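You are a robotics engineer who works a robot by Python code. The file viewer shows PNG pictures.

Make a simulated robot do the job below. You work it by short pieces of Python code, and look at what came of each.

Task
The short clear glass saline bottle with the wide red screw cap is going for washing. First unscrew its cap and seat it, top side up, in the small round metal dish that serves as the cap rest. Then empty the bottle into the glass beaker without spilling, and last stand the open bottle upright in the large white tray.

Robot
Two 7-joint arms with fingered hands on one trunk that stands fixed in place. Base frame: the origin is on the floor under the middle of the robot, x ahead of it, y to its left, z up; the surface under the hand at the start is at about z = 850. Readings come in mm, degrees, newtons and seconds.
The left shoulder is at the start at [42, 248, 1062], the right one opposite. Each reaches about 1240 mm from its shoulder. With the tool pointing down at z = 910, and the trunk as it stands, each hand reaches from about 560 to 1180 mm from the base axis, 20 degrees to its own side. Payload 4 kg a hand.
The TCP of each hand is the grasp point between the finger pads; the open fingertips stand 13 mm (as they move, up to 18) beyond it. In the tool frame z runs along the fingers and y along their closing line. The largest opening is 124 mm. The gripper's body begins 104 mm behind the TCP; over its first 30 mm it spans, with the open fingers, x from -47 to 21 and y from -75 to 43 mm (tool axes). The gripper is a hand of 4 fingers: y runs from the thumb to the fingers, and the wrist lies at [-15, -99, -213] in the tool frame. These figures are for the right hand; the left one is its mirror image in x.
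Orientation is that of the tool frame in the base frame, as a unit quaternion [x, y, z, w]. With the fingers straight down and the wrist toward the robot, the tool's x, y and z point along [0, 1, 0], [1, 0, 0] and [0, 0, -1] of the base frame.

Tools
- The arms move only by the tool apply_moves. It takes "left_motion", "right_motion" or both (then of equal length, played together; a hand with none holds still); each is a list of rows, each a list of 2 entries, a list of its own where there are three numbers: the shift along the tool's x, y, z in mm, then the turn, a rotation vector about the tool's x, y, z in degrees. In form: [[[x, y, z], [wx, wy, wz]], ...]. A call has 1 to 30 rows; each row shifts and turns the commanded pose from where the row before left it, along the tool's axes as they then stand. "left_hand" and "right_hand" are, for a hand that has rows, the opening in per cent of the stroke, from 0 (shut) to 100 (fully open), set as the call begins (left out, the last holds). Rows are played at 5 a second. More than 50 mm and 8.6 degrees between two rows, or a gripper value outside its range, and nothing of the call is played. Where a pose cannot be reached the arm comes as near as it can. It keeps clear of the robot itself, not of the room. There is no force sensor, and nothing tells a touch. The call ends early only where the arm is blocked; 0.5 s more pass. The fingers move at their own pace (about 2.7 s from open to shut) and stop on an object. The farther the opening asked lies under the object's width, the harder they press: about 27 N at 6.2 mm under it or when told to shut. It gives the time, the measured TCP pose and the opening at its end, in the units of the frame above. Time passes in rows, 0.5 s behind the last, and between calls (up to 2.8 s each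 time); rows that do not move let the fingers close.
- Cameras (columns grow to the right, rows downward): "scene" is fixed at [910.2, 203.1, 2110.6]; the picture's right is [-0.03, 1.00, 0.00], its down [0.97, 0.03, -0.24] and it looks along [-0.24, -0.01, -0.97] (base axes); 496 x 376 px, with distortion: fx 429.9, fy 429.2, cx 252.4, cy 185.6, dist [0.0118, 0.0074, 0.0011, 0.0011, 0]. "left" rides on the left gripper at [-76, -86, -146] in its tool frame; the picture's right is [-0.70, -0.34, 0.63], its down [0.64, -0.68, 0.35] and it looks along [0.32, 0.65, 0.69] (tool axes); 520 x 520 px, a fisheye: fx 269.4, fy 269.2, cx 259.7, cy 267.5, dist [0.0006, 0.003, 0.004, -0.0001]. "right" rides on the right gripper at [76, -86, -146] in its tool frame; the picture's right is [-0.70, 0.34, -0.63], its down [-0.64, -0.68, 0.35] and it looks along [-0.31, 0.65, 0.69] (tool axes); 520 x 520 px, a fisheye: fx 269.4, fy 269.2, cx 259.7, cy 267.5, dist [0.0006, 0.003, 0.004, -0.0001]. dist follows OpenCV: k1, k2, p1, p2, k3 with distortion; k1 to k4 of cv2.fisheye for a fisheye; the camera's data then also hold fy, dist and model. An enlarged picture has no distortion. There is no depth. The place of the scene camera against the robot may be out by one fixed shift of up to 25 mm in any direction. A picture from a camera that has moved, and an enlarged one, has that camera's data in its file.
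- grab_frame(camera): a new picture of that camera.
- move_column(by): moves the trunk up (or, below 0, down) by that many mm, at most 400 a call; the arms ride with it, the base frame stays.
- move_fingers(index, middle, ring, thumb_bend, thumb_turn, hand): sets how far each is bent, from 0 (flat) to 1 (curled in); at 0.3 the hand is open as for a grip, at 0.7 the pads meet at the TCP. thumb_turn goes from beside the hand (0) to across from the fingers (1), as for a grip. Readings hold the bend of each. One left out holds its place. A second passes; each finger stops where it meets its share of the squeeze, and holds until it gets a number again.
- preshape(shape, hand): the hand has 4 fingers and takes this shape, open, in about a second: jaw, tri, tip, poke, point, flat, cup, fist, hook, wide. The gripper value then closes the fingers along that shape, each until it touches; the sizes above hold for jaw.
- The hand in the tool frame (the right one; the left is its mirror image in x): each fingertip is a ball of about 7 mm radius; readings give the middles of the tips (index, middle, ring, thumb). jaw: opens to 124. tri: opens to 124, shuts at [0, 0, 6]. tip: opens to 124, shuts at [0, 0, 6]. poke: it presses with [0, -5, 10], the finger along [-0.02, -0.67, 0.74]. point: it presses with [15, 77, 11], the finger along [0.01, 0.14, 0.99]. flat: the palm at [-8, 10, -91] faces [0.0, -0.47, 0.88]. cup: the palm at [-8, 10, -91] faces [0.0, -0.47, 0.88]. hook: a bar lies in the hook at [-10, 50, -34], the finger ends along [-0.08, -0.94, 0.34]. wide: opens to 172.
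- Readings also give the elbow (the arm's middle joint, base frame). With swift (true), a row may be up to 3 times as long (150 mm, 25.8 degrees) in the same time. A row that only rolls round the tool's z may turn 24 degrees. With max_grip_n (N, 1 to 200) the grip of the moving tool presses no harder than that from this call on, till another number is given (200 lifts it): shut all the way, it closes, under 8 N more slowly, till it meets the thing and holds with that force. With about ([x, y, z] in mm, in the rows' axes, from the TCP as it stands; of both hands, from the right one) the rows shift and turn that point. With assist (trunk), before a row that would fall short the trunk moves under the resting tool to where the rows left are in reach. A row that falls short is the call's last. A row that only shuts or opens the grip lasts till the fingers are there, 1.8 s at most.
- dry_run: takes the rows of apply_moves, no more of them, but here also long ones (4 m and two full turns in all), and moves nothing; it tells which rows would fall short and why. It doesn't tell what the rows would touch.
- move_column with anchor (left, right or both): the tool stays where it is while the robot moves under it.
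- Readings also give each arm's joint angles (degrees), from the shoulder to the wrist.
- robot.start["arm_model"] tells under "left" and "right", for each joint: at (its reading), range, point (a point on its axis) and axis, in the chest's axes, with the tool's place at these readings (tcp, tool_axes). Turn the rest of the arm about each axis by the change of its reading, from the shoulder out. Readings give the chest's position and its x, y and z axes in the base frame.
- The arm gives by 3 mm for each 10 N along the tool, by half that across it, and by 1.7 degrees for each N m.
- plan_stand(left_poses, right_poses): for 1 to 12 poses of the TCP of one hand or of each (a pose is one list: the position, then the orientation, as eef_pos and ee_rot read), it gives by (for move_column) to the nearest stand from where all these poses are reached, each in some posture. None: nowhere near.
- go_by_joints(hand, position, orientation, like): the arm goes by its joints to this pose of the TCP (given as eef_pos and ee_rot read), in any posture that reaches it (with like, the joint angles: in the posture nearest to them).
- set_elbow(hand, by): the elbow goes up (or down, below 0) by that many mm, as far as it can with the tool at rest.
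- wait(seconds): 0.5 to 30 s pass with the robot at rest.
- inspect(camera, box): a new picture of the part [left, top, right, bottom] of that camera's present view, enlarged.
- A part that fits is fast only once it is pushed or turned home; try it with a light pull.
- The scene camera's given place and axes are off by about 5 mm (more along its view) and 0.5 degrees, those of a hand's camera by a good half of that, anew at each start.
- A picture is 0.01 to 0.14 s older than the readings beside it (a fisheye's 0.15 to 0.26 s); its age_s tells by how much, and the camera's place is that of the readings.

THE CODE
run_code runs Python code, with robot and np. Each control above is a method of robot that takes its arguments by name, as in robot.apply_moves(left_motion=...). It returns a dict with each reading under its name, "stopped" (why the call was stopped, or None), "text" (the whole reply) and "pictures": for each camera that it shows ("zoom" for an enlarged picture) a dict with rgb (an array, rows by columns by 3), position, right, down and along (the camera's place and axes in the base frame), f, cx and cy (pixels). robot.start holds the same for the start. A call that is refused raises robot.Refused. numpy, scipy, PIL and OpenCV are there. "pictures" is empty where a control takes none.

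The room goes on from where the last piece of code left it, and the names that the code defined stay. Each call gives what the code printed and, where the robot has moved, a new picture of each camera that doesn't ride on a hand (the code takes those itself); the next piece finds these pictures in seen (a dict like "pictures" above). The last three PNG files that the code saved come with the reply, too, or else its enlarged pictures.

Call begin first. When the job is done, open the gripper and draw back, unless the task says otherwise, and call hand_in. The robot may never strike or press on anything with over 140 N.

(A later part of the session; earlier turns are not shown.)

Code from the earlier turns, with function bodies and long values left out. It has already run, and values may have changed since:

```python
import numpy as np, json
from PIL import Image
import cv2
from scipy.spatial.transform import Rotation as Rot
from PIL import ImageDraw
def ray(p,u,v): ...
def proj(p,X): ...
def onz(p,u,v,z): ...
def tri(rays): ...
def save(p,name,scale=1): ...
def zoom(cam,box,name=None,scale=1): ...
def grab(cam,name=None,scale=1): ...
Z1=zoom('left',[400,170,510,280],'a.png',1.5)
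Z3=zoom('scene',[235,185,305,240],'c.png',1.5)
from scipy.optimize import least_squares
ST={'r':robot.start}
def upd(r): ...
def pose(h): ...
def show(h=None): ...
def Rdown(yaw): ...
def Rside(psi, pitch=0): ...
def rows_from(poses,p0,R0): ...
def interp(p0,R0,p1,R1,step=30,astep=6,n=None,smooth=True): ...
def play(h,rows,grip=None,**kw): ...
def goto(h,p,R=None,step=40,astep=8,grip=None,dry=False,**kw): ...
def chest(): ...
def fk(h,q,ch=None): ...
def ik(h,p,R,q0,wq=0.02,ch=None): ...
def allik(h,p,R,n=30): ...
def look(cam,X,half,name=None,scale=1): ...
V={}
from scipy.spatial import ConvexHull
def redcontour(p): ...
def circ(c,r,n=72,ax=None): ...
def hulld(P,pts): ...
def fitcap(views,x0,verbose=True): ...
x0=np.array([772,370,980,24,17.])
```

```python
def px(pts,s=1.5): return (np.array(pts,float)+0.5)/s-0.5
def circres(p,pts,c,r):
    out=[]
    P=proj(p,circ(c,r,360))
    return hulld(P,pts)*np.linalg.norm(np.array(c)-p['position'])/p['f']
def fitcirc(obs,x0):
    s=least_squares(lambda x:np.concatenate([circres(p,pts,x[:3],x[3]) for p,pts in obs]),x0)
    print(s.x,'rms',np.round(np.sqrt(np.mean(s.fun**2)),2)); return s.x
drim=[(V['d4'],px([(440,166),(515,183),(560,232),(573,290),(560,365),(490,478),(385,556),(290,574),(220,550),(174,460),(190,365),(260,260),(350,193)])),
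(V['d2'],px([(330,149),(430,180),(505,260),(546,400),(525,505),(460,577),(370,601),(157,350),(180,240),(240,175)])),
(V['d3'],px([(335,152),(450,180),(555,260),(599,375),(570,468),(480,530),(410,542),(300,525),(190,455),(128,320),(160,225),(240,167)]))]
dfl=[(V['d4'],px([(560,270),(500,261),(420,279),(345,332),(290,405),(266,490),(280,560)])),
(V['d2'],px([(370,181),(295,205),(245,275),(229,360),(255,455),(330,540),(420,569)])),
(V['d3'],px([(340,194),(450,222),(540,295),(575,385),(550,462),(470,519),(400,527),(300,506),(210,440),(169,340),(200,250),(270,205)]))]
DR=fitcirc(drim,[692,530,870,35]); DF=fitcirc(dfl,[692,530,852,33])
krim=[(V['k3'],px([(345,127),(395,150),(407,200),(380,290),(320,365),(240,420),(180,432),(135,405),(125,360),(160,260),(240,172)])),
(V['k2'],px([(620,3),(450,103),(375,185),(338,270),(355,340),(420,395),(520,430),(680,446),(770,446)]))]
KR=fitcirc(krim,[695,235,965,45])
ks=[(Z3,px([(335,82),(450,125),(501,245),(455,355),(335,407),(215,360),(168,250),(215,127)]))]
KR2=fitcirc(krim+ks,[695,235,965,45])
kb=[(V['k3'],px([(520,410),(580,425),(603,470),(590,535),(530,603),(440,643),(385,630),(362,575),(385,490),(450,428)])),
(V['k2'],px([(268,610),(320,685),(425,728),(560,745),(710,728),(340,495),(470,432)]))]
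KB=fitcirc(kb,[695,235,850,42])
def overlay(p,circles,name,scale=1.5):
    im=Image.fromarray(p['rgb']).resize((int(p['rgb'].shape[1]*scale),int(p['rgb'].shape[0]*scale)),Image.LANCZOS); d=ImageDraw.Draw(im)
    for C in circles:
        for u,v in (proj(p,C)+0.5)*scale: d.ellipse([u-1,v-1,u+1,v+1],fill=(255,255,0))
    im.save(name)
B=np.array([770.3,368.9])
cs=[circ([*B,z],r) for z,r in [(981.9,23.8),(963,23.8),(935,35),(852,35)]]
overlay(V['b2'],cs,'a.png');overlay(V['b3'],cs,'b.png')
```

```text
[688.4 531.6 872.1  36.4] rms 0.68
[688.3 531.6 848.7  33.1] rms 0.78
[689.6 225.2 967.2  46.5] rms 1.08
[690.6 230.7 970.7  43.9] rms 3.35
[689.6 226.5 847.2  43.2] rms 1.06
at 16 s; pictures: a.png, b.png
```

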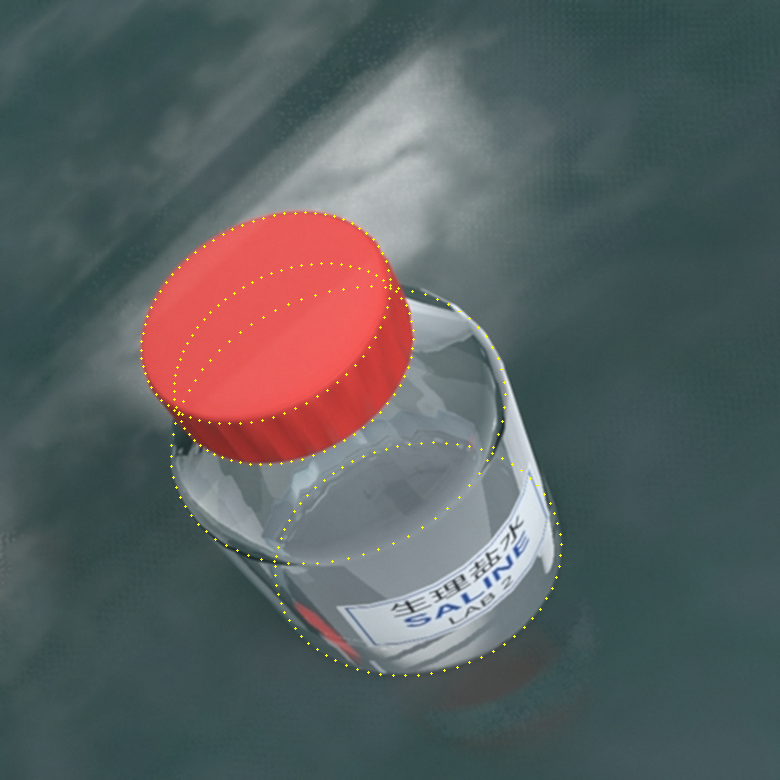

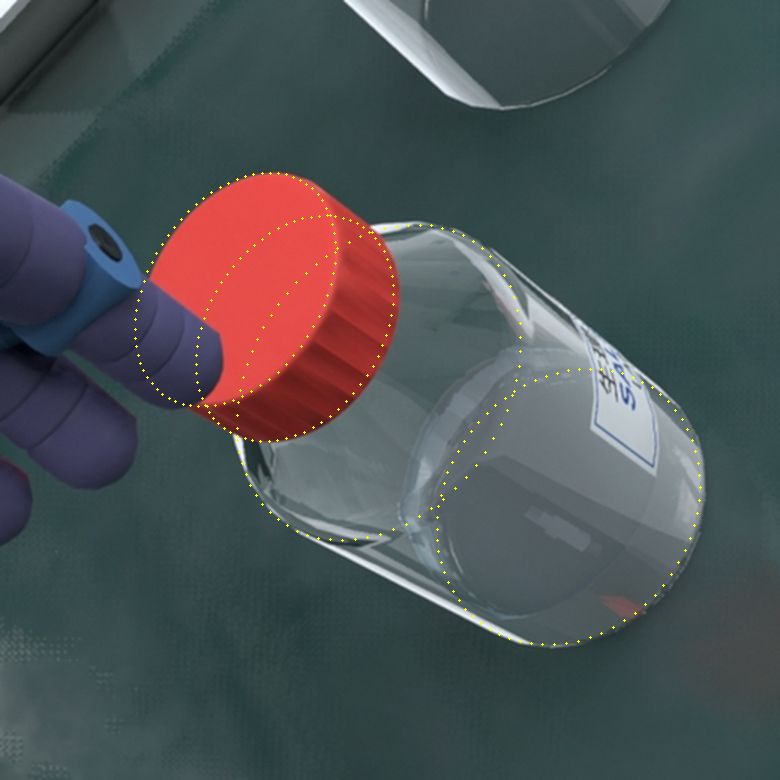

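```python
goto('left',[760,540,1110],Rdown(-70)); show()
print(ST['r']['chest position'],ST['r']['chest axes'])
K=np.array([690,226.]); D=np.array([688.4,531.6])
Rg=Rside(130,20)
def hd(a): a=np.radians(a); return np.array([np.cos(a),np.sin(a),0])
UP=np.array([0,0,1.])
def pourpose(psi,th,lip):
    d=hd(psi+53); ax=np.cross(UP,d); Q=Rot.from_rotvec(ax*np.radians(th)).as_matrix()
    return np.array(lip)-Q@(d*20+UP*77),Q@Rside(psi,20)
print('grasp')
for q in allik('right',[770,369,902],Rg,24): print(q,fk('right',q)[2][3],fk('right',q)[2][5])
for psi in [60,90,120]:
  for th in [0,75,145]:
    print(psi,th)
    p,R=pourpose(psi,th,[690,226,1000+(60 if th==0 else 0)])
    S=[q for q in allik('right',p,R,16) if 950<fk('right',q)[2][3][2]<1200]
    for q in S[::max(1,len(S)//4)]: print('   ',q,fk('right',q)[2][3],fk('right',q)[2][5])
```

```text
left t 18.5 p [ 755.1  538.6 1111.6] x [0.94, 0.341, -0.002] y [0.341, -0.94, -0.002] z [-0.002, 0.002, -1.0] w 123.9 q [116.5, 64.1, -113.1, 78.6, 132.4, -72.6, -62.3] elb [255.3, 700.4, 1311.3]
right t 18.5 p [ 724.3  -39.8 1443.2] x [-0.0, 1.0, -0.004] y [1.0, -0.0, -0.004] z [-0.004, -0.004, -1.0] w 123.7 q [117.1, 26.3, -74.0, 87.8, -100.9, 100.3, -121.0] elb [447.1, -445.4, 1436.2]
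[-18.2, 4.0, 1216.3] [[0.9995, 0.0, -0.0324], [-0.0001, 1.0, -0.0029], [0.0324, 0.0029, 0.9995]]
grasp
[ 49.2 -18.2 -20.5  50.1  71.8 -68.2   5.8] [400.8 -71.9 911.7] [826.2 147.9 960.9]
[ 51.6 -13.6 -31.6  50.1  82.7 -62.7   7.2] [ 419.7 -106.4  918.4] [826.2 147.9 960.9]
[ 63.4  -3.2 -65.7  50.1 120.5 -46.1   3. ] [ 479.1 -184.7  985.7] [826.2 147.9 960.9]
[ 64.3  -2.8 -67.7  50.1 123.1 -45.3   2.3] [ 482.3 -187.5  991.4] [826.2 147.9 960.9]
[ 67.2  -1.8 -74.6  50.1 132.1 -42.6  -0.7] [ 492.4 -195.2 1011.6] [826.2 147.9 960.9]
[ 68.1  -1.6 -76.7  50.1 134.9 -41.9  -1.7] [ 495.2 -196.9 1017.8] [826.2 147.9 960.9]
[ 70.7  -1.1 -82.5  50.1 143.2 -40.   -5. ] [ 502.8 -200.6 1036.2] [826.2 147.9 960.9]
[  85.4   -3.5 -116.1   50.1 -163.   -37.2  -30.6] [ 528.2 -182.  1145.5] [826.3 147.9 960.9]
[  85.4   -3.5 -116.1   50.1 -163.   -37.2  -30.6] [ 528.2 -182.  1145.5] [826.3 147.9 960.9]
[ 73.5  -0.9 -88.7  50.1 -27.6  38.4 171. ] [ 509.9 -202.3 1056.1] [826.1 147.9 960.8]
[  81.6   -2.  -107.1   50.1    2.2   36.4  156.7] [ 524.8 -193.6 1116.7] [826.1 147.9 960.8]
[  85.9   -3.7 -117.2   50.1   18.7   37.3  148.6] [ 528.5 -180.5 1148.8] [826.1 147.9 960.8]
60 0
    [ 62.6  20.5 -80.  112.6  -4.8 -70.3 151.4] [ 456.2 -395.2  980.1] [ 509.2   79.2 1041.8]
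60 75
60 145
    [ 68.9  10.1 -87.5 108.9 -34.9 -81.1  20.2] [ 495.  -301.7 1018.4] [ 467.4  177.7 1051.8]
    [ 74.3  10.  -92.7 108.9 -31.8 -84.3  25.1] [ 510.6 -301.6 1061.5] [ 467.4  177.7 1051.8]
    [  60.2    9.1  -79.1  108.9  140.7   75.5 -167.4] [ 462.8 -293.3  952.1] [ 467.5  177.6 1051.9]
90 0
    [ 63.8  26.1 -76.4 105.1  20.8 -32.3 124.9] [ 447.3 -443.7  999.8] [ 606.8    8.5 1041.9]
    [  58.    24.5  -69.2  105.  -155.    34.6  -65. ] [ 429.6 -431.2  958.2] [ 606.9    8.4 1041.8]
90 75
90 145
    [ 77.   21.8 -93.8 112.  -37.8 -48.8  41.1] [ 495.9 -406.3 1089.8] [ 521.4   72.9 1051.8]
120 0
    [  59.8   19.6  -64.    87.9  -80.4   35.4 -143.9] [ 450.2 -390.7  966.4] [ 726.8   -4.  1041.8]
    [  78.8   23.5  -91.5   87.9  -42.4   18.  -164.6] [ 495.1 -420.8 1107.2] [ 726.7   -4.  1041.8]
    [  86.4   22.7 -102.4   87.9  -11.6   14.5  171. ] [ 507.  -414.2 1164.6] [ 726.7   -4.  1041.8]
    [  88.4   22.2 -105.2   87.9   -2.    14.3  163.1] [ 509.4 -410.9 1179.4] [ 726.7   -4.  1041.8]
120 75
    [ 60.6  21.3 -65.6  93.1  79.7 -15.3 -15.4] [ 449.7 -404.9  974.3] [ 696.7   -0.3 1057.7]
    [ 74.4  24.7 -84.6  93.1  51.7  -1.5  25.3] [ 483.  -431.2 1076.3] [ 696.7   -0.2 1057.7]
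    [ 75.1  24.8 -85.5  93.1  30.7  -1.1  46.8] [ 484.3 -431.6 1081.1] [ 696.6   -0.2 1057.7]
    [  74.6   24.7  -84.9   93.1 -132.3    1.4 -150.6] [ 483.4 -431.3 1077.6] [ 696.8   -0.3 1057.6]
    [  75.4   24.8  -85.9   93.1 -163.     1.  -119.2] [ 484.8 -431.7 1083.2] [ 696.8   -0.3 1057.6]
120 145
    [  60.8   24.5  -70.8  103.5 -163.    -4.5  161.4] [ 441.  -431.2  977.4] [ 620.7    9.1 1051.9]
    [  64.2   25.5  -75.1  103.5 -129.7   -6.5  130.4] [ 450.9 -438.6 1002.4] [ 620.7    9.1 1051.8]
    [ 64.6  25.6 -75.6 103.5  52.7   6.8 -51.7] [ 451.9 -439.4 1005.2] [ 620.5    9.1 1051.9]
at 19 s; pictures: scene
```

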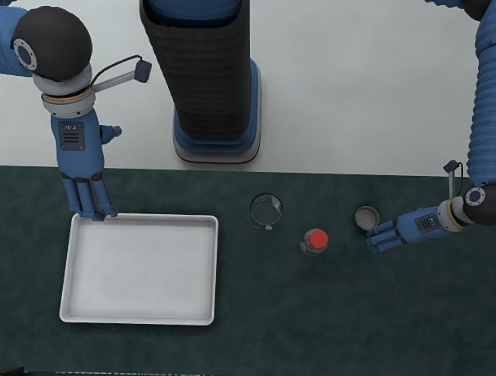

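```python
def simpath(h,q,poses,every=1):
    for i,(p,R) in enumerate(poses):
        q,e=ik(h,p,R,q)
        if i%every==0 or i==len(poses)-1: print(i,p,q,round(e,1),fk(h,q)[2][3],fk(h,q)[2][5])
    return q
qg=np.array([70.7,-1.1,-82.5,50.1,143.2,-40,-5.])
G=np.array([770,369,902.])
for psi in [130,145]:
    print('psi',psi)
    P=interp(G,Rg,G+[0,0,90],Rg,n=2)
    p,R=pourpose(psi,0,[740,240,1080]); P+=interp(*P[-1],p,R,n=3)
    P+=[pourpose(psi,th,[700,228,1000]) for th in range(60,151,15)]
    P+=[pourpose(psi,th,[740,240,1080]) for th in range(120,-1,-30)]
    P+=interp(*P[-1],np.array([860,-20,910.]),Rside(130,20),n=4)
    simpath('right',qg,P)
print('approach')
qa=simpath('right',qg,interp(G,Rg,G-130*Rg[:,2]+[0,0,150],Rg,n=2))
```

```text
psi 130
0 [770. 369. 947.] [ 73.8   0.3 -83.4  53.6 143.1 -38.8  -0.9] 0.0 [ 512.6 -212.9 1062. ] [ 826.2  147.9 1005.9]
1 [770. 369. 992.] [ 77.    1.3 -84.   56.2 143.2 -38.1   2.8] 0.0 [ 520.8 -222.2 1089.3] [ 826.2  147.9 1050.9]
2 [767.4 335.8 994.9] [ 77.1   5.2 -84.2  60.7 143.2 -37.7   3.5] 0.0 [ 521.4 -258.2 1089.8] [ 823.6  114.7 1053.8]
3 [ 762.6  274.2 1000.1] [ 77.1  12.1 -84.1  67.7 143.3 -37.8   4.1] 0.0 [ 516.7 -320.2 1091.3] [ 818.8   53.1 1059.1]
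4 [ 760.  241. 1003.] [ 77.   15.6 -83.9  70.8 143.5 -38.2   4.2] 0.0 [ 511.4 -351.3 1092.3] [ 816.2   19.9 1061.9]
5 [776.6 232.  978.8] [ 66.1  18.6 -70.8  81.8 123.5 -24.1 -42. ] 0.0 [ 476.1 -380.2 1010.9] [ 759.7    7.1 1046.9]
6 [779.4 232.2 999.4] [ 63.4  18.5 -66.4  84.7 119.8 -22.8 -54.2] 0.0 [ 467.  -380.4  991.7] [ 745.9    6.3 1057.7]
7 [ 776.9  232.  1020. ] [ 59.9  18.  -61.5  87.7 116.7 -22.6 -67.6] 0.0 [ 454.6 -377.   966.6] [ 729.9    5.5 1064.6]
8 [ 769.1  231.6 1039.2] [ 55.7  16.9 -56.3  90.6 114.6 -23.8 -82.5] 0.0 [ 438.4 -368.9  936.6] [ 712.6    4.6 1067.1]
9 [ 756.6  231.  1055.8] [ 51.2  15.3 -51.2  93.4 113.5 -26.5 -98.6] 0.0 [ 418.9 -356.2  904.3] [ 695.2    3.7 1065. ]
10 [ 740.2  230.1 1068.6] [  46.7   13.3  -46.6   95.7  113.3  -30.4 -115.5] 0.0 [ 396.9 -340.4  873.2] [ 679.     2.8 1058.5]
11 [ 721.2  229.1 1076.7] [  42.6   11.3  -42.9   97.4  113.6  -35.3 -132.6] 0.0 [ 374.3 -324.   845.9] [ 665.     2.1 1048.1]
12 [ 796.6  243.  1135.8] [ 59.9  13.5 -52.1  88.3 115.3 -26.9 -94.4] 0.0 [ 464.1 -340.   967. ] [ 735.2   15.7 1145. ]
13 [ 816.9  244.  1100. ] [ 68.2  15.8 -62.7  82.2 120.4 -24.1 -65.2] 0.0 [ 490.2 -357.3 1030.4] [ 769.9   17.5 1144.6]
14 [ 816.6  244.  1058.8] [ 73.7  16.  -71.7  76.2 127.6 -26.6 -40.2] 0.0 [ 504.4 -357.  1071.3] [ 799.7   19.1 1126.9]
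15 [ 795.7  242.9 1023.3] [ 76.4  15.5 -78.9  71.9 135.8 -32.1 -17.8] 0.0 [ 510.8 -351.7 1090.2] [ 816.6   20.  1096.6]
16 [ 760.  241. 1003.] [ 77.5  15.6 -84.7  70.8 144.7 -37.9   3.5] 0.0 [ 512.2 -351.7 1096. ] [ 816.2   19.9 1061.9]
17 [775.6 200.3 988.5] [ 76.1  17.9 -83.4  69.5 145.4 -41.2   0.8] 0.0 [ 504.9 -372.  1085.8] [ 831.8  -20.8 1047.4]
18 [810.  110.5 956.5] [ 73.5  21.7 -80.9  64.6 147.4 -49.2  -5.3] 0.0 [ 489.8 -405.9 1068.4] [ 866.2 -110.6 1015.4]
19 [844.4  20.8 924.5] [ 71.7  23.7 -78.8  56.4 149.3 -58.4 -11.5] 0.0 [ 480.1 -422.7 1056.9] [ 900.6 -200.3  983.4]
20 [860. -20. 910.] [ 71.3  23.7 -78.1  51.1 150.  -63.1 -14.4] 0.0 [ 478.7 -423.1 1053.5] [ 916.3 -241.1  968.9]
psi 145
0 [770. 369. 947.] [ 73.8   0.3 -83.4  53.6 143.1 -38.8  -0.9] 0.0 [ 512.6 -212.9 1062. ] [ 826.2  147.9 1005.9]
1 [770. 369. 992.] [ 77.    1.3 -84.   56.2 143.2 -38.1   2.8] 0.0 [ 520.8 -222.2 1089.3] [ 826.2  147.9 1050.9]
2 [767.2 337.2 994.9] [ 76.8   3.2 -82.8  56.6 144.2 -43.6   0.4] 0.0 [ 521.1 -240.1 1088.2] [ 838.3  120.4 1053.8]
3 [ 761.9  278.  1000.1] [ 76.8   6.4 -81.3  56.5 146.  -53.9  -3.5] 0.0 [ 520.9 -268.8 1089. ] [ 859.7   71.9 1059. ]
4 [ 759.   246.2 1003. ] [ 76.9   7.8 -80.7  56.1 146.8 -59.5  -5.4] 0.0 [ 520.6 -282.1 1090.6] [ 870.6   47.2 1061.9]
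5 [772.9 251.7 978.8] [ 65.8  11.7 -65.7  69.8 133.1 -44.7 -56. ] 0.0 [ 487.  -320.  1005.6] [ 814.8   30.  1046.9]
6 [775.7 252.6 999.4] [ 63.2  11.9 -61.2  73.2 130.9 -43.3 -68.8] 0.0 [ 477.7 -323.1  987. ] [ 801.8   25.8 1057.7]
7 [ 773.2  251.8 1020. ] [ 60.   11.9 -56.5  76.7 129.1 -43.  -82. ] 0.0 [ 465.7 -323.9  964.5] [ 786.5   20.8 1064.6]
8 [ 765.8  249.4 1039.2] [ 56.5  11.4 -51.9  80.2 127.7 -43.9 -95.8] 0.0 [ 451.  -321.6  939.2] [ 770.    15.4 1067.1]
9 [ 753.9  245.5 1055.8] [  52.8   10.6  -47.6   83.4  126.6  -46.  -110. ] 0.0 [ 434.  -316.3  912.9] [ 753.5   10.1 1065. ]
10 [ 738.3  240.5 1068.6] [  49.1    9.6  -43.7   86.1  125.9  -49.2 -124.6] 0.0 [ 415.4 -308.4  887.3] [ 738.     5.1 1058.5]
11 [ 720.1  234.5 1076.7] [  45.7    8.4  -40.5   88.2  125.5  -53.5 -139.4] 0.0 [ 396.3 -299.3  864. ] [ 724.7    0.7 1048. ]
12 [ 793.9  257.5 1135.8] [  60.5    8.   -47.    77.5  127.7  -47.2 -106.6] 0.0 [ 473.4 -292.4  970.7] [ 793.5   22.1 1145. ]
13 [ 813.2  263.8 1100. ] [ 67.2   8.7 -55.6  70.2 130.3 -45.5 -79. ] 0.0 [ 496.9 -295.8 1021.6] [ 826.5   32.8 1144.6]
14 [ 812.9  263.7 1058.8] [ 72.1   8.1 -64.1  62.8 133.8 -48.4 -53.1] 0.0 [ 511.  -287.8 1058.4] [ 854.8   42.  1126.9]
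15 [ 793.1  257.2 1023.3] [ 74.7   7.3 -71.6  57.5 138.2 -54.1 -28.5] 0.0 [ 517.2 -278.5 1076.9] [ 871.    47.3 1096.6]
16 [ 759.   246.2 1003. ] [ 75.7   7.6 -78.1  56.1 143.8 -60.2  -4.2] 0.0 [ 518.3 -280.3 1081.4] [ 870.6   47.2 1061.9]
17 [774.8 204.6 988.5] [ 74.6  11.  -77.7  57.2 143.9 -60.   -5. ] 0.0 [ 513.  -311.5 1073.4] [ 878.1    1.2 1047.4]
18 [809.5 113.1 956.5] [ 72.4  17.4 -76.5  57.2 144.5 -60.6  -7.6] 0.0 [ 497.6 -368.3 1058.3] [ 894.1  -98.8 1015.4]
19 [844.2  21.6 924.5] [ 70.4  21.9 -74.9  53.9 145.5 -62.6 -11.1] 0.0 [ 481.6 -408.4 1046.7] [ 909.5 -197.   983.4]
20 [860. -20. 910.] [ 69.7  23.3 -74.1  51.1 146.1 -64.  -12.9] 0.0 [ 475.7 -420.6 1042.6] [ 916.3 -241.1  968.9]
approach
0 [809.3 322.2 999.2] [ 77.3   2.6 -81.8  51.8 144.3 -43.9   0.1] 0.0 [ 522.3 -234.6 1093.2] [ 865.5  101.1 1058.1]
1 [ 848.5  275.4 1096.5] [ 83.6   4.5 -80.3  49.  145.9 -50.1   3.5] 0.0 [ 533.  -251.4 1150.3] [ 904.8   54.3 1155.4]
at 19 s; pictures: none, as the robot has not moved
```

```python
pt=np.array([800,120,1250.])
ql,e=ik('right',pt,Rg,qa); print(ql,e)
try:
    r=upd(robot.go_by_joints(hand='right',position=pt.tolist(),orientation=Rot.from_matrix(Rg).as_quat().tolist(),like=ql.tolist()))
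    show()
except robot.Refused as ex: print('refused',ex)
grab('right','a.png',1.5);
```

```text
[ 92.1  23.6 -79.9  70.8 147.  -50.9  15.2] 0.005811137501512604
left t 26.6 p [ 754.8  538.4 1111.7] x [0.941, 0.339, 0.0] y [0.339, -0.941, -0.002] z [-0.0, 0.002, -1.0] w 123.9 q [116.6, 64.3, -113.4, 78.9, 132.6, -72.3, -62.5] elb [254.0, 703.6, 1314.7]
right t 26.6 p [ 799.6  119.3 1250.1] x [-0.22, 0.263, 0.939] y [0.765, 0.644, -0.002] z [-0.606, 0.718, -0.343] w 123.9 q [98.8, 24.8, -91.2, 72.2, 160.3, -47.7, 7.9] elb [495.9, -433.6, 1279.1]
at 27 s; pictures: scene, a.png
```

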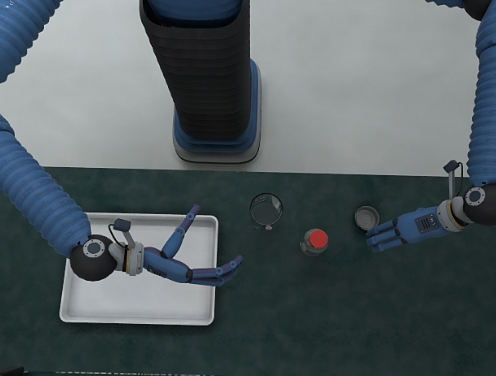

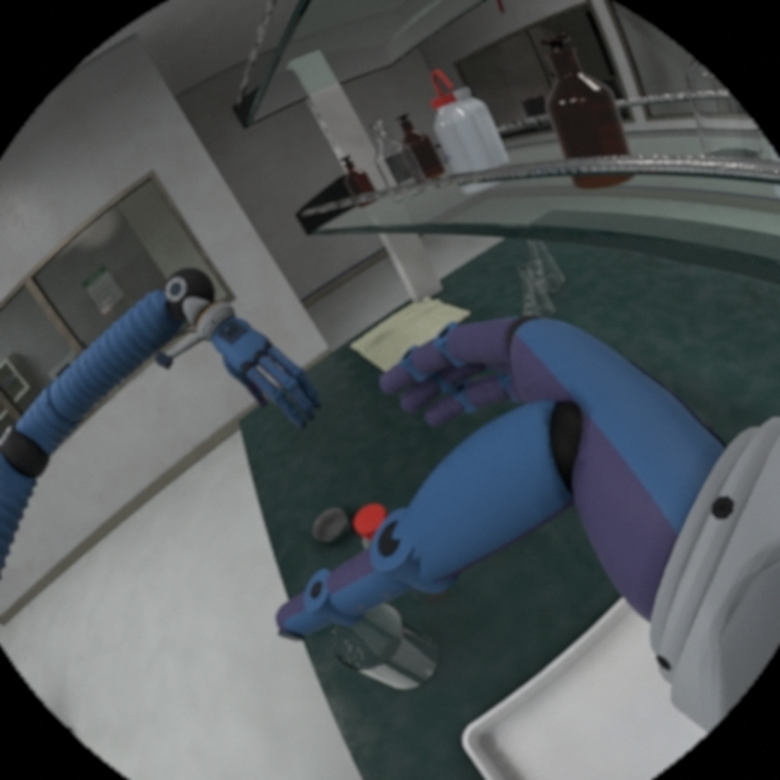

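```python
Z3r=[[[0,0,0],[0,0,0]]]
r=upd(robot.preshape(shape='tri',hand='left')); print(r['left_fingertips'],r['left_bend'],r['left_gripper_width'])
r=upd(robot.apply_moves(left_motion=Z3r*8,right_motion=Z3r*8,left_hand=38,right_hand=56))
for h in ['left','right']: print(h,r[h+'_fingertips'],r[h+'_bend'],r[h+'_gripper_width'])
show()
grab('left','a.png',1.5); grab('right','b.png',1.5)
look('right',pose('left')[0]+[0,0,40],45,'c.png',1.5);
```

```text
[[-9.2, 69.3, 4.5], [8.4, 69.0, 4.2], [24.2, -10.7, -64.6], [0.4, -69.7, 1.4]] [0.3, 0.3, 0.94, 0.3, 0.98] 124.0
left [[-9.3, 29.4, 4.1], [9.5, 31.2, 5.2], [24.3, -10.5, -67.2], [0.2, -31.6, 6.8]] [0.55, 0.55, 0.95, 0.55, 1.0] 46.9
right [[8.8, 42.2, 4.5], [-8.7, 41.7, 5.1], [-25.3, 42.2, 0.0], [0.1, -43.4, 4.9]] [0.48, 0.47, 0.47, 0.48, 1.0] 69.7
left t 31.1 p [ 754.8  538.5 1111.6] x [0.941, 0.339, 0.0] y [0.339, -0.941, -0.002] z [-0.0, 0.002, -1.0] w 46.9 q [116.6, 64.3, -113.4, 78.9, 132.6, -72.3, -62.5] elb [254.0, 703.6, 1314.7]
right t 31.1 p [ 799.8  119.7 1250.1] x [-0.22, 0.263, 0.939] y [0.765, 0.644, -0.002] z [-0.606, 0.718, -0.343] w 69.7 q [98.8, 24.8, -91.1, 72.1, 160.3, -47.8, 7.9] elb [495.9, -433.6, 1279.1]
at 31 s; pictures: scene, a.png, b.png, c.png
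```

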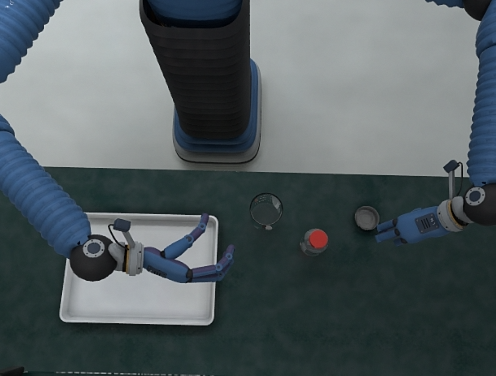

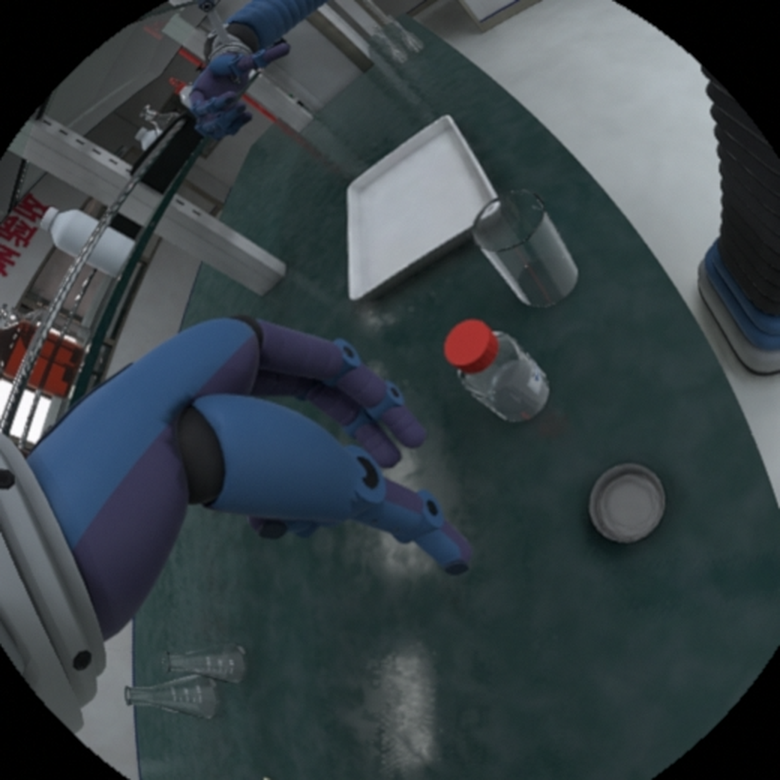

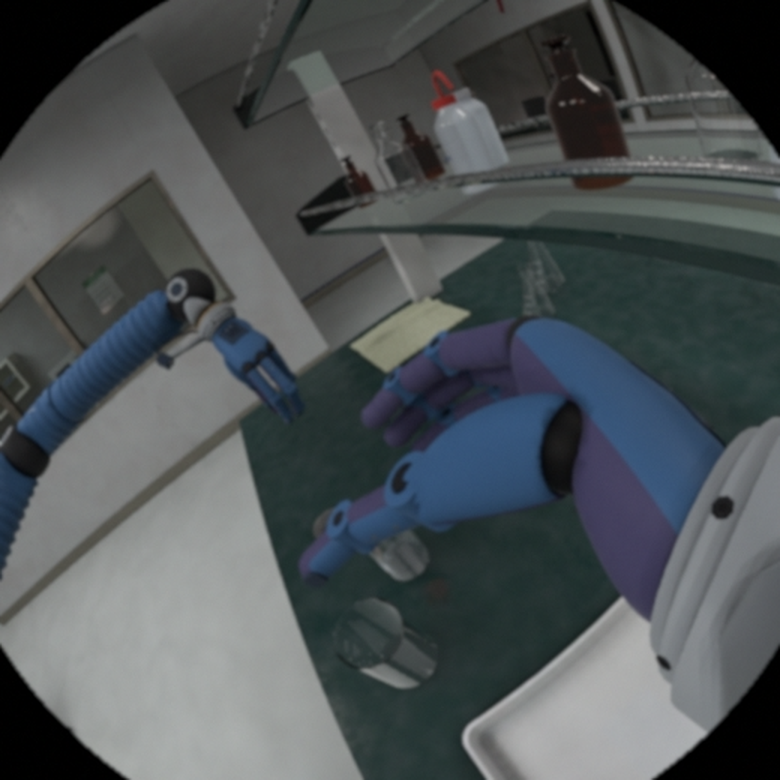

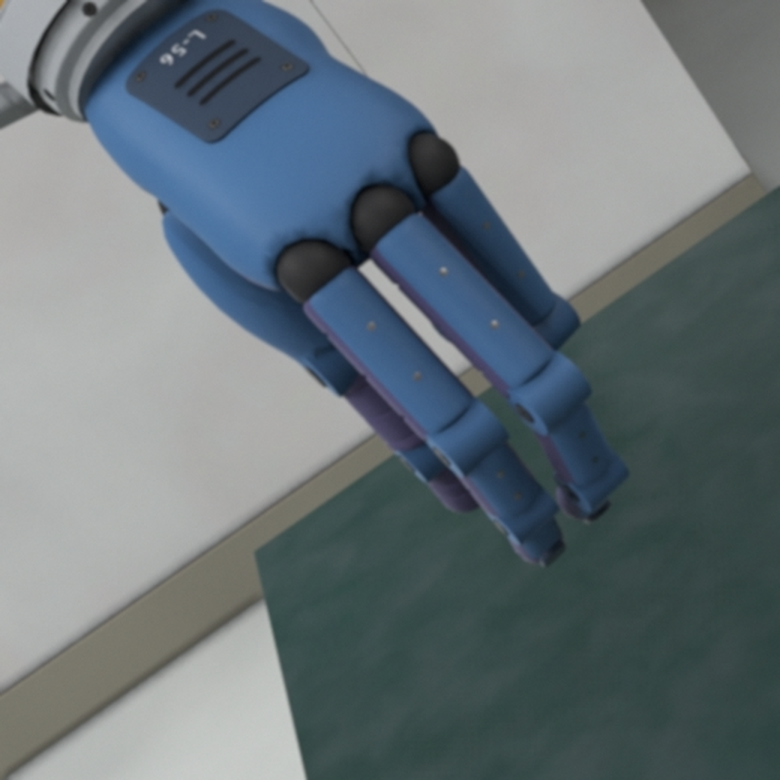

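```python
p,R=pose('right')
Zs=look('scene',p-R[:,2]*40,45)
tips=[p+R@np.array(t) for t in ST['r']['right_fingertips']]
overlay(Zs,[circ(p,35,ax=R[:,0])]+[circ(t,7,20) for t in tips],'a.png',2)
for t in tips: print(t-p, (t-p)@hd(130))
```

```text
[27.6 32.7  6.6] 7.340960732885699
[ 30.7  28.2 -10. ] 1.8973516435814095
[ 37.8  20.5 -23.8] -8.588919212380482
[-36.2 -24.4  -1.5] 4.539899662468719
at 31 s; pictures: a.png
```

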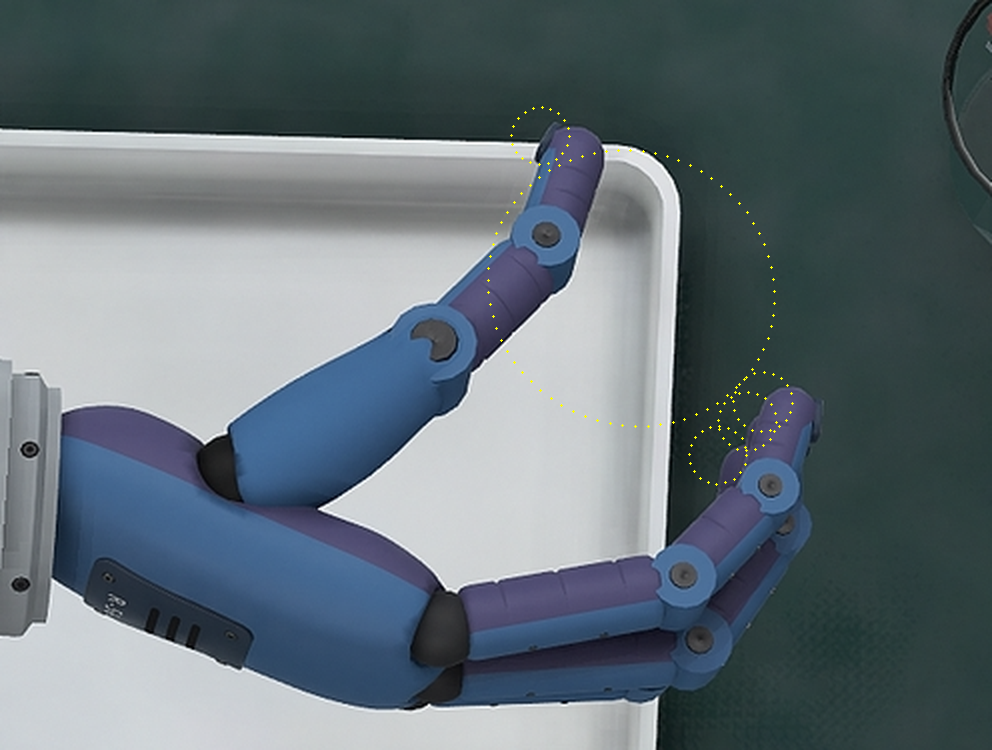

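```python
def reach(h,p,R=None,tol=1.2,n=2,**kw):
    p=np.array(p,float); R=pose(h)[1] if R is None else R
    r=goto(h,p,R,**kw)
    for i in range(n):
        if r.get('stopped'): break
        p0,R0=pose(h)
        if np.linalg.norm(p0-p)<tol and np.degrees(np.linalg.norm(Rot.from_matrix(R0.T@R).as_rotvec()))<0.4: break
        r=play(h,rows_from([(p,R),(p,R)],p0,R0))
    return r
r=upd(robot.apply_moves(left_motion=Z3r*6,right_motion=Z3r*6,left_hand=70,right_hand=100))
G=np.r_[B,905]+15*hd(130)-7*hd(40); print(G)
goto('right',G-120*hd(130)+[0,0,130],Rg); show('right')
V['rb1']=look('right',[*B,930],55)
V['rk1']=look('right',[*K,930],65,'c.png',1.5)
reach('right',G-110*hd(130)+[0,0,25],Rg,step=25); show('right')
V['rw2']=grab('right','a.png',1.5)
V['rb2']=look('right',[*B,930],80)
overlay(V['rb2'],cs,'b.png')
fitcap([V['rb1'],V['rb2']],x0)
```

```text
[755.3 375.9 905. ]
right t 40.4 p [ 833.6  285.4 1033.7] x [-0.215, 0.264, 0.94] y [0.768, 0.641, -0.004] z [-0.604, 0.721, -0.34] w 116.2 q [77.1, 5.2, -75.2, 52.9, 137.6, -48.3, 4.5] elb [522.9, -259.1, 1096.3]
right t 47.9 p [827.  292.3 929.5] x [-0.215, 0.255, 0.943] y [0.766, 0.643, 0.0] z [-0.606, 0.722, -0.334] w 116.2 q [70.4, 2.5, -74.0, 47.6, 137.5, -49.0, -3.7] elb [507.2, -235.8, 1043.4]
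[768.1 377.6 982.5  23.7  19.2] med res 0.13
at 51 s; pictures: scene, c.png, a.png, b.png
```

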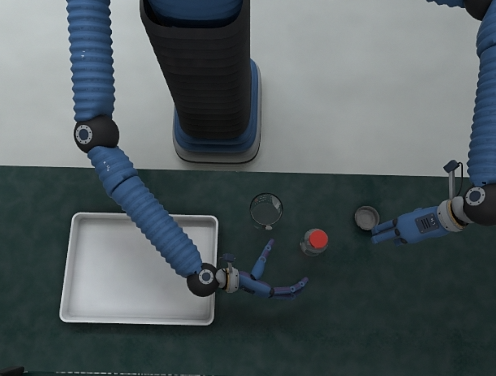

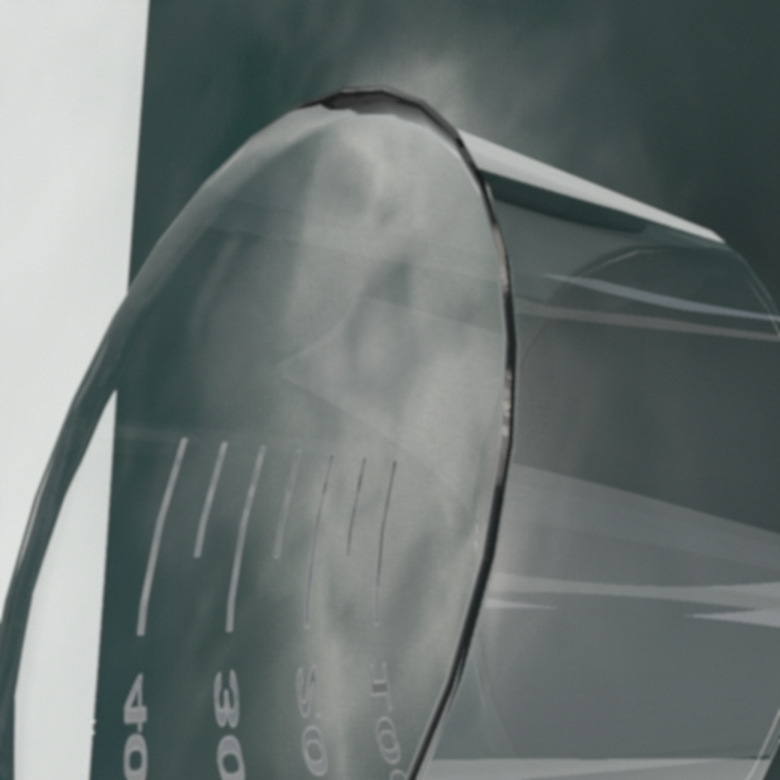

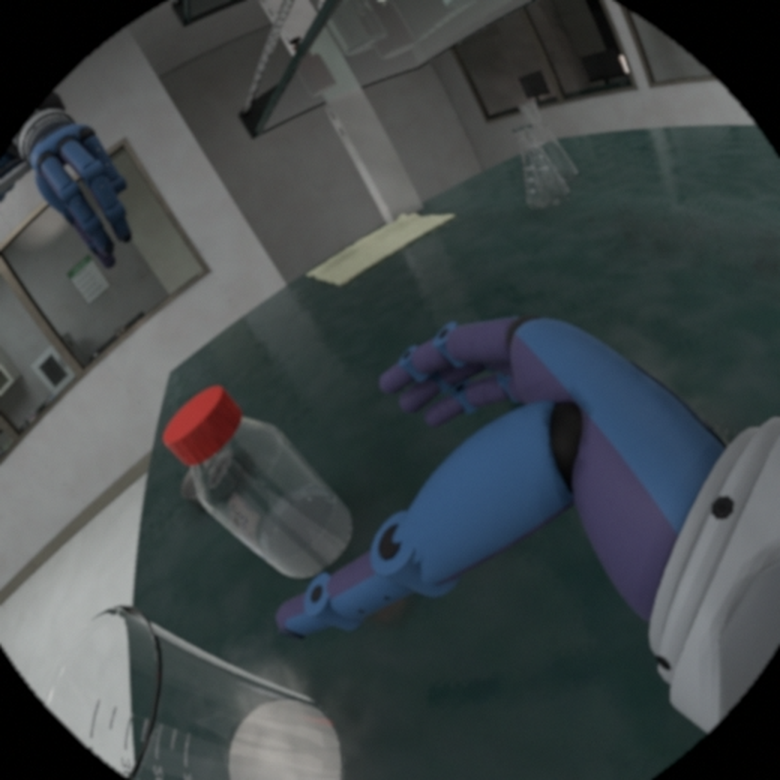

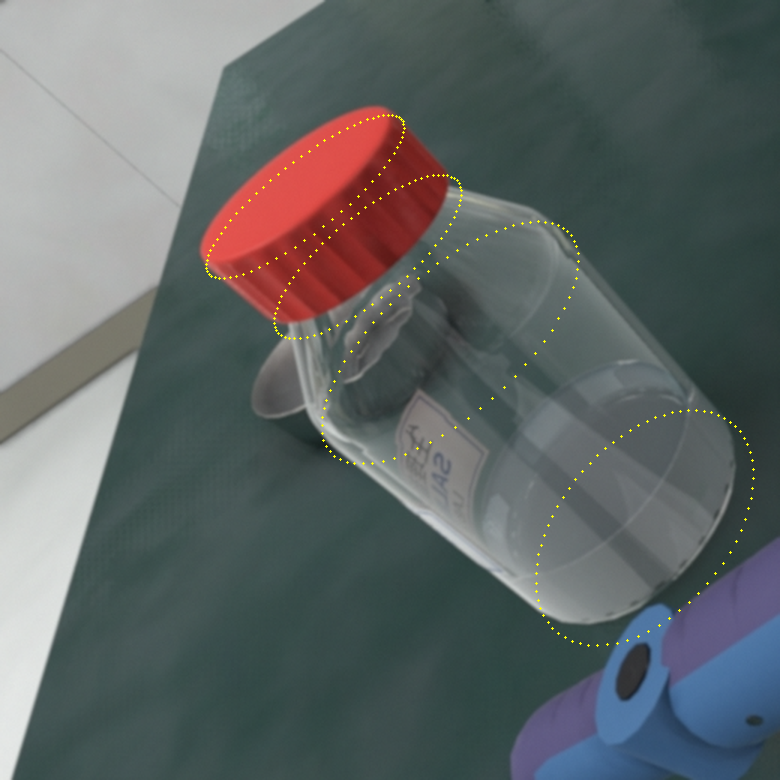

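```python
r=upd(robot.apply_moves(right_motion=Z3r*4,right_hand=100)); print(r['right_gripper_width'],r['right_fingertips'],r['left_gripper_width'],r['left_fingertips'])
FT={}
for h,nm in [('left','a.png'),('right','b.png')]:
    p,R=pose(h); tips=[p+R@np.array(t) for t in ST['r'][h+'_fingertips']]
    Zh=look(h,p,105); FT[h]=(Zh,tips)
    overlay(Zh,[circ(t,7,30,ax=(t-Zh['position'])/np.linalg.norm(t-Zh['position'])) for t in tips],nm,2)
def corr(p,c):
    Rc=np.stack([p['right'],p['down'],p['along']],1); q=dict(p)
    q['position']=np.array(p['position'])+Rc@c[:3]
    Rn=Rc@Rot.from_rotvec(np.radians(c[3:6])).as_matrix()
    q['right'],q['down'],q['along']=Rn.T
    return q
V['b5']=look('left',[*B,930],55)
capobs=[('left',p,redcontour(p)[::8]) for p in [Z1,V['b1'],V['b2'],V['b3'],V['b5']]]+[('right',p,redcontour(p)[::8]) for p in [V['rb1'],V['rb2']]]
krim_r=[(V['rk1'],px([(365,95),(430,108),(480,180),(508,290),(508,430),(485,590),(420,770),(130,305),(60,450),(10,600),(200,195),(300,108)]))]
def joint(x):
    C={'left':x[0:6],'right':x[6:12]}; cap=x[12:17]; dr=x[17:21]; df=x[21:23]; kr=x[23:27]; kb=x[27:29]
    out=[x[0:3]/3,x[3:6]/0.3,x[6:9]/3,x[9:12]/0.3]
    P=np.r_[circ(cap[:3],cap[3]),circ([cap[0],cap[1],cap[2]-cap[4]],cap[3])]
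    for h,p,c in capobs:
        q=corr(p,C[h]); e=hulld(proj(q,P),c)*np.linalg.norm(cap[:3]-q['position'])/q['f']
        out.append(np.tanh(e/1.5)*1.5/0.5*np.sqrt(4/len(c)))
    for p,pts in drim: out.append(circres(corr(p,C['left']),pts,dr[:3],dr[3])/0.9)
    for p,pts in dfl: out.append(circres(corr(p,C['left']),pts,[dr[0],dr[1],df[0]],df[1])/0.9)
    for p,pts in krim: out.append(circres(corr(p,C['left']),pts,kr[:3],kr[3])/1.5)
    for p,pts in krim_r: out.append(circres(corr(p,C['right']),pts,kr[:3],kr[3])/1.5)
    for p,pts in kb: out.append(circres(corr(p,C['left']),pts,[kr[0],kr[1],kb_[0] if False else x[27]],x[28])/1.5) if False else None
    return np.concatenate(out)
kbo=kb
def joint(x):
    C={'left':x[0:6],'right':x[6:12]}; cap=x[12:17]; dr=x[17:21]; df=x[21:23]; kr=x[23:27]
    out=[x[0:3]/3,x[3:6]/0.3,x[6:9]/3,x[9:12]/0.3]
    P=np.r_[circ(cap[:3],cap[3]),circ([cap[0],cap[1],cap[2]-cap[4]],cap[3])]
    for h,p,c in capobs:
        q=corr(p,C[h]); e=hulld(proj(q,P),c)*np.linalg.norm(cap[:3]-q['position'])/q['f']
        out.append(np.sign(e)*np.sqrt(2*np.log1p(np.abs(e)**2/2))/0.5*np.sqrt(4/len(c)))
    for p,pts in drim: out.append(circres(corr(p,C['left']),pts,dr[:3],dr[3])/0.9)
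    for p,pts in dfl: out.append(circres(corr(p,C['left']),pts,[dr[0],dr[1],df[0]],df[1])/0.9)
    for p,pts in krim: out.append(circres(corr(p,C['left']),pts,kr[:3],kr[3])/1.5)
    for p,pts in krim_r: out.append(circres(corr(p,C['right']),pts,kr[:3],kr[3])/1.5)
    for p,pts in kbo: out.append(circres(corr(p,C['left']),pts,[kr[0],kr[1],x[27]],x[28])/1.5)
    return np.concatenate(out)
xj=np.r_[np.zeros(12),770,371,982,23.7,19,DR,DF[2:],KR,KB[2:]]
s=least_squares(joint,xj); xj=s.x
np.set_printoptions(precision=2, suppress=True)
print(xj[:6],xj[6:12],'\ncap',xj[12:17],'dish',xj[17:23],'beaker',xj[23:],s.cost,len(s.fun))
```

```text
116.2 [[7.7, 68.8, 5.6], [-9.5, 69.3, 5.0], [-25.4, 69.4, -0.3], [-0.4, -67.8, 0.5]] 85.8 [[-9.2, 49.7, 4.7], [9.7, 49.9, 5.2], [24.3, -10.5, -67.2], [-0.4, -50.5, 3.9]]
[ 0.46  0.11  0.85 -0.01 -0.38 -0.14] [ 2.08 -0.14 -3.89 -0.22  0.21 -0.2 ] 
cap [770.09 370.09 983.33  23.47  18.64] dish [689.58 530.63 874.35  36.02 852.    32.65] beaker [690.93 230.25 971.07  45.1  852.57  42.77] 36.87921371002892 505
at 60 s; pictures: scene, a.png, b.png
```

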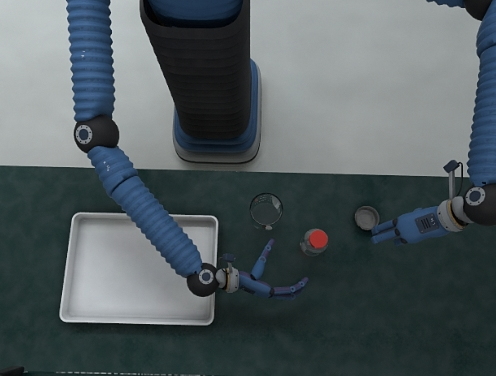

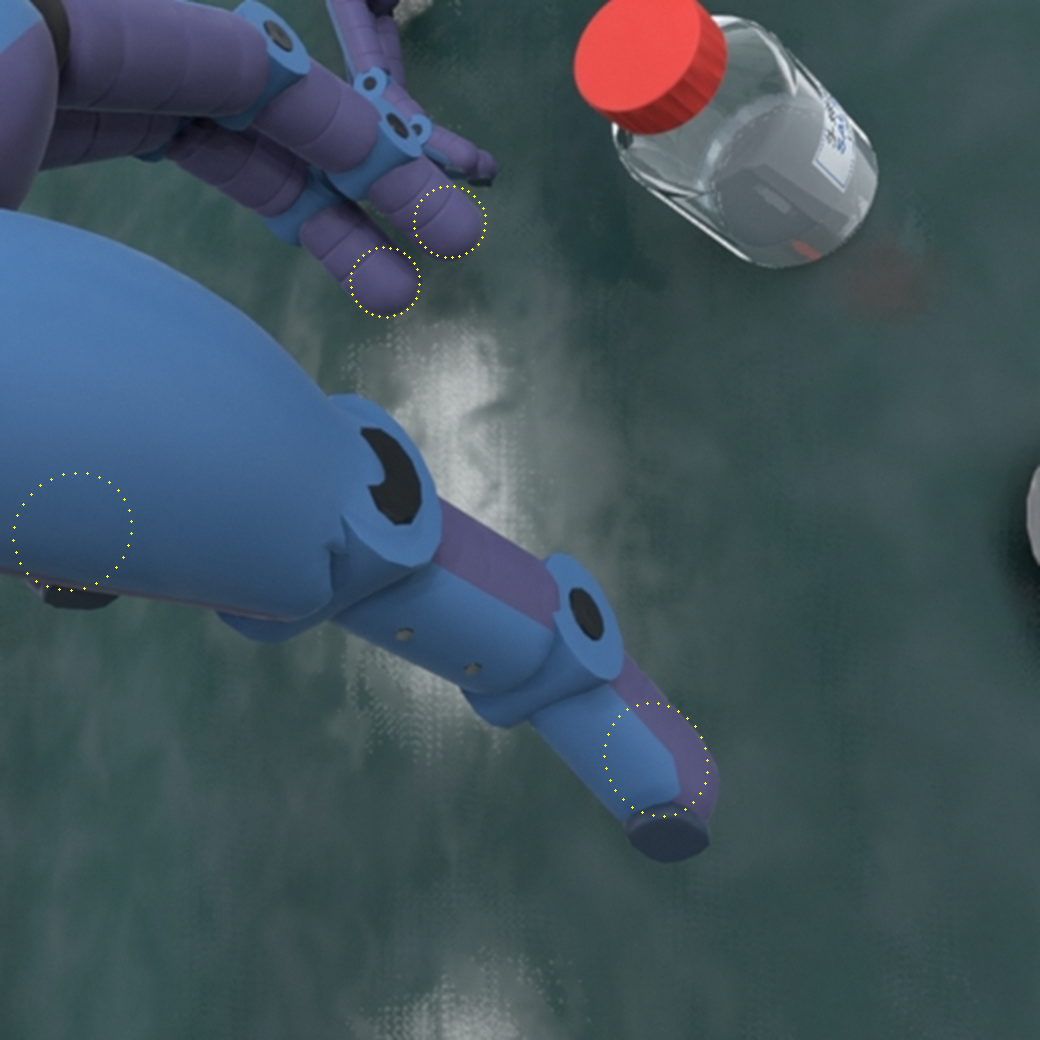

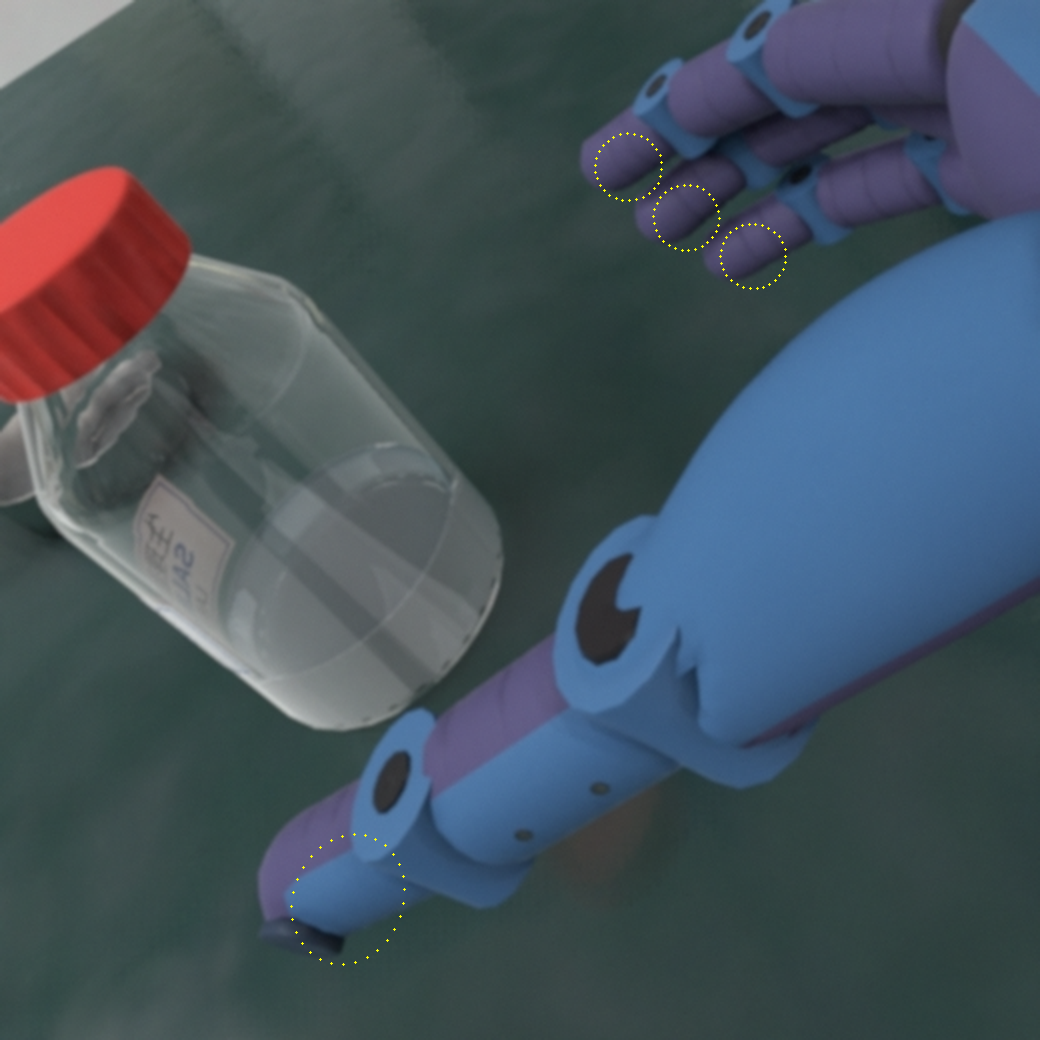

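```python
np.set_printoptions(precision=1, suppress=True)
CAL={'left':xj[:6].copy(),'right':xj[6:12].copy()}
B=xj[12:14].copy(); D=xj[17:19].copy(); K=xj[23:25].copy()
G=np.r_[B,905]+15*hd(130)-7*hd(40); print(G)
reach('right',G,Rg,step=20); show('right')
grab('right','a.png',1.5)
look('scene',G,45,'b.png',1.7)
look('left',G,70,'c.png',1.5);
```

```text
[755.1 377.1 905. ]
right t 63.8 p [754.5 377.3 904.3] x [-0.213, 0.264, 0.941] y [0.767, 0.642, -0.006] z [-0.605, 0.72, -0.339] w 116.2 q [68.8, 0.3, -79.3, 55.3, 135.7, -38.4, 0.6] elb [498.2, -213.7, 1025.3]
at 68 s; pictures: scene, a.png, b.png, c.png
```

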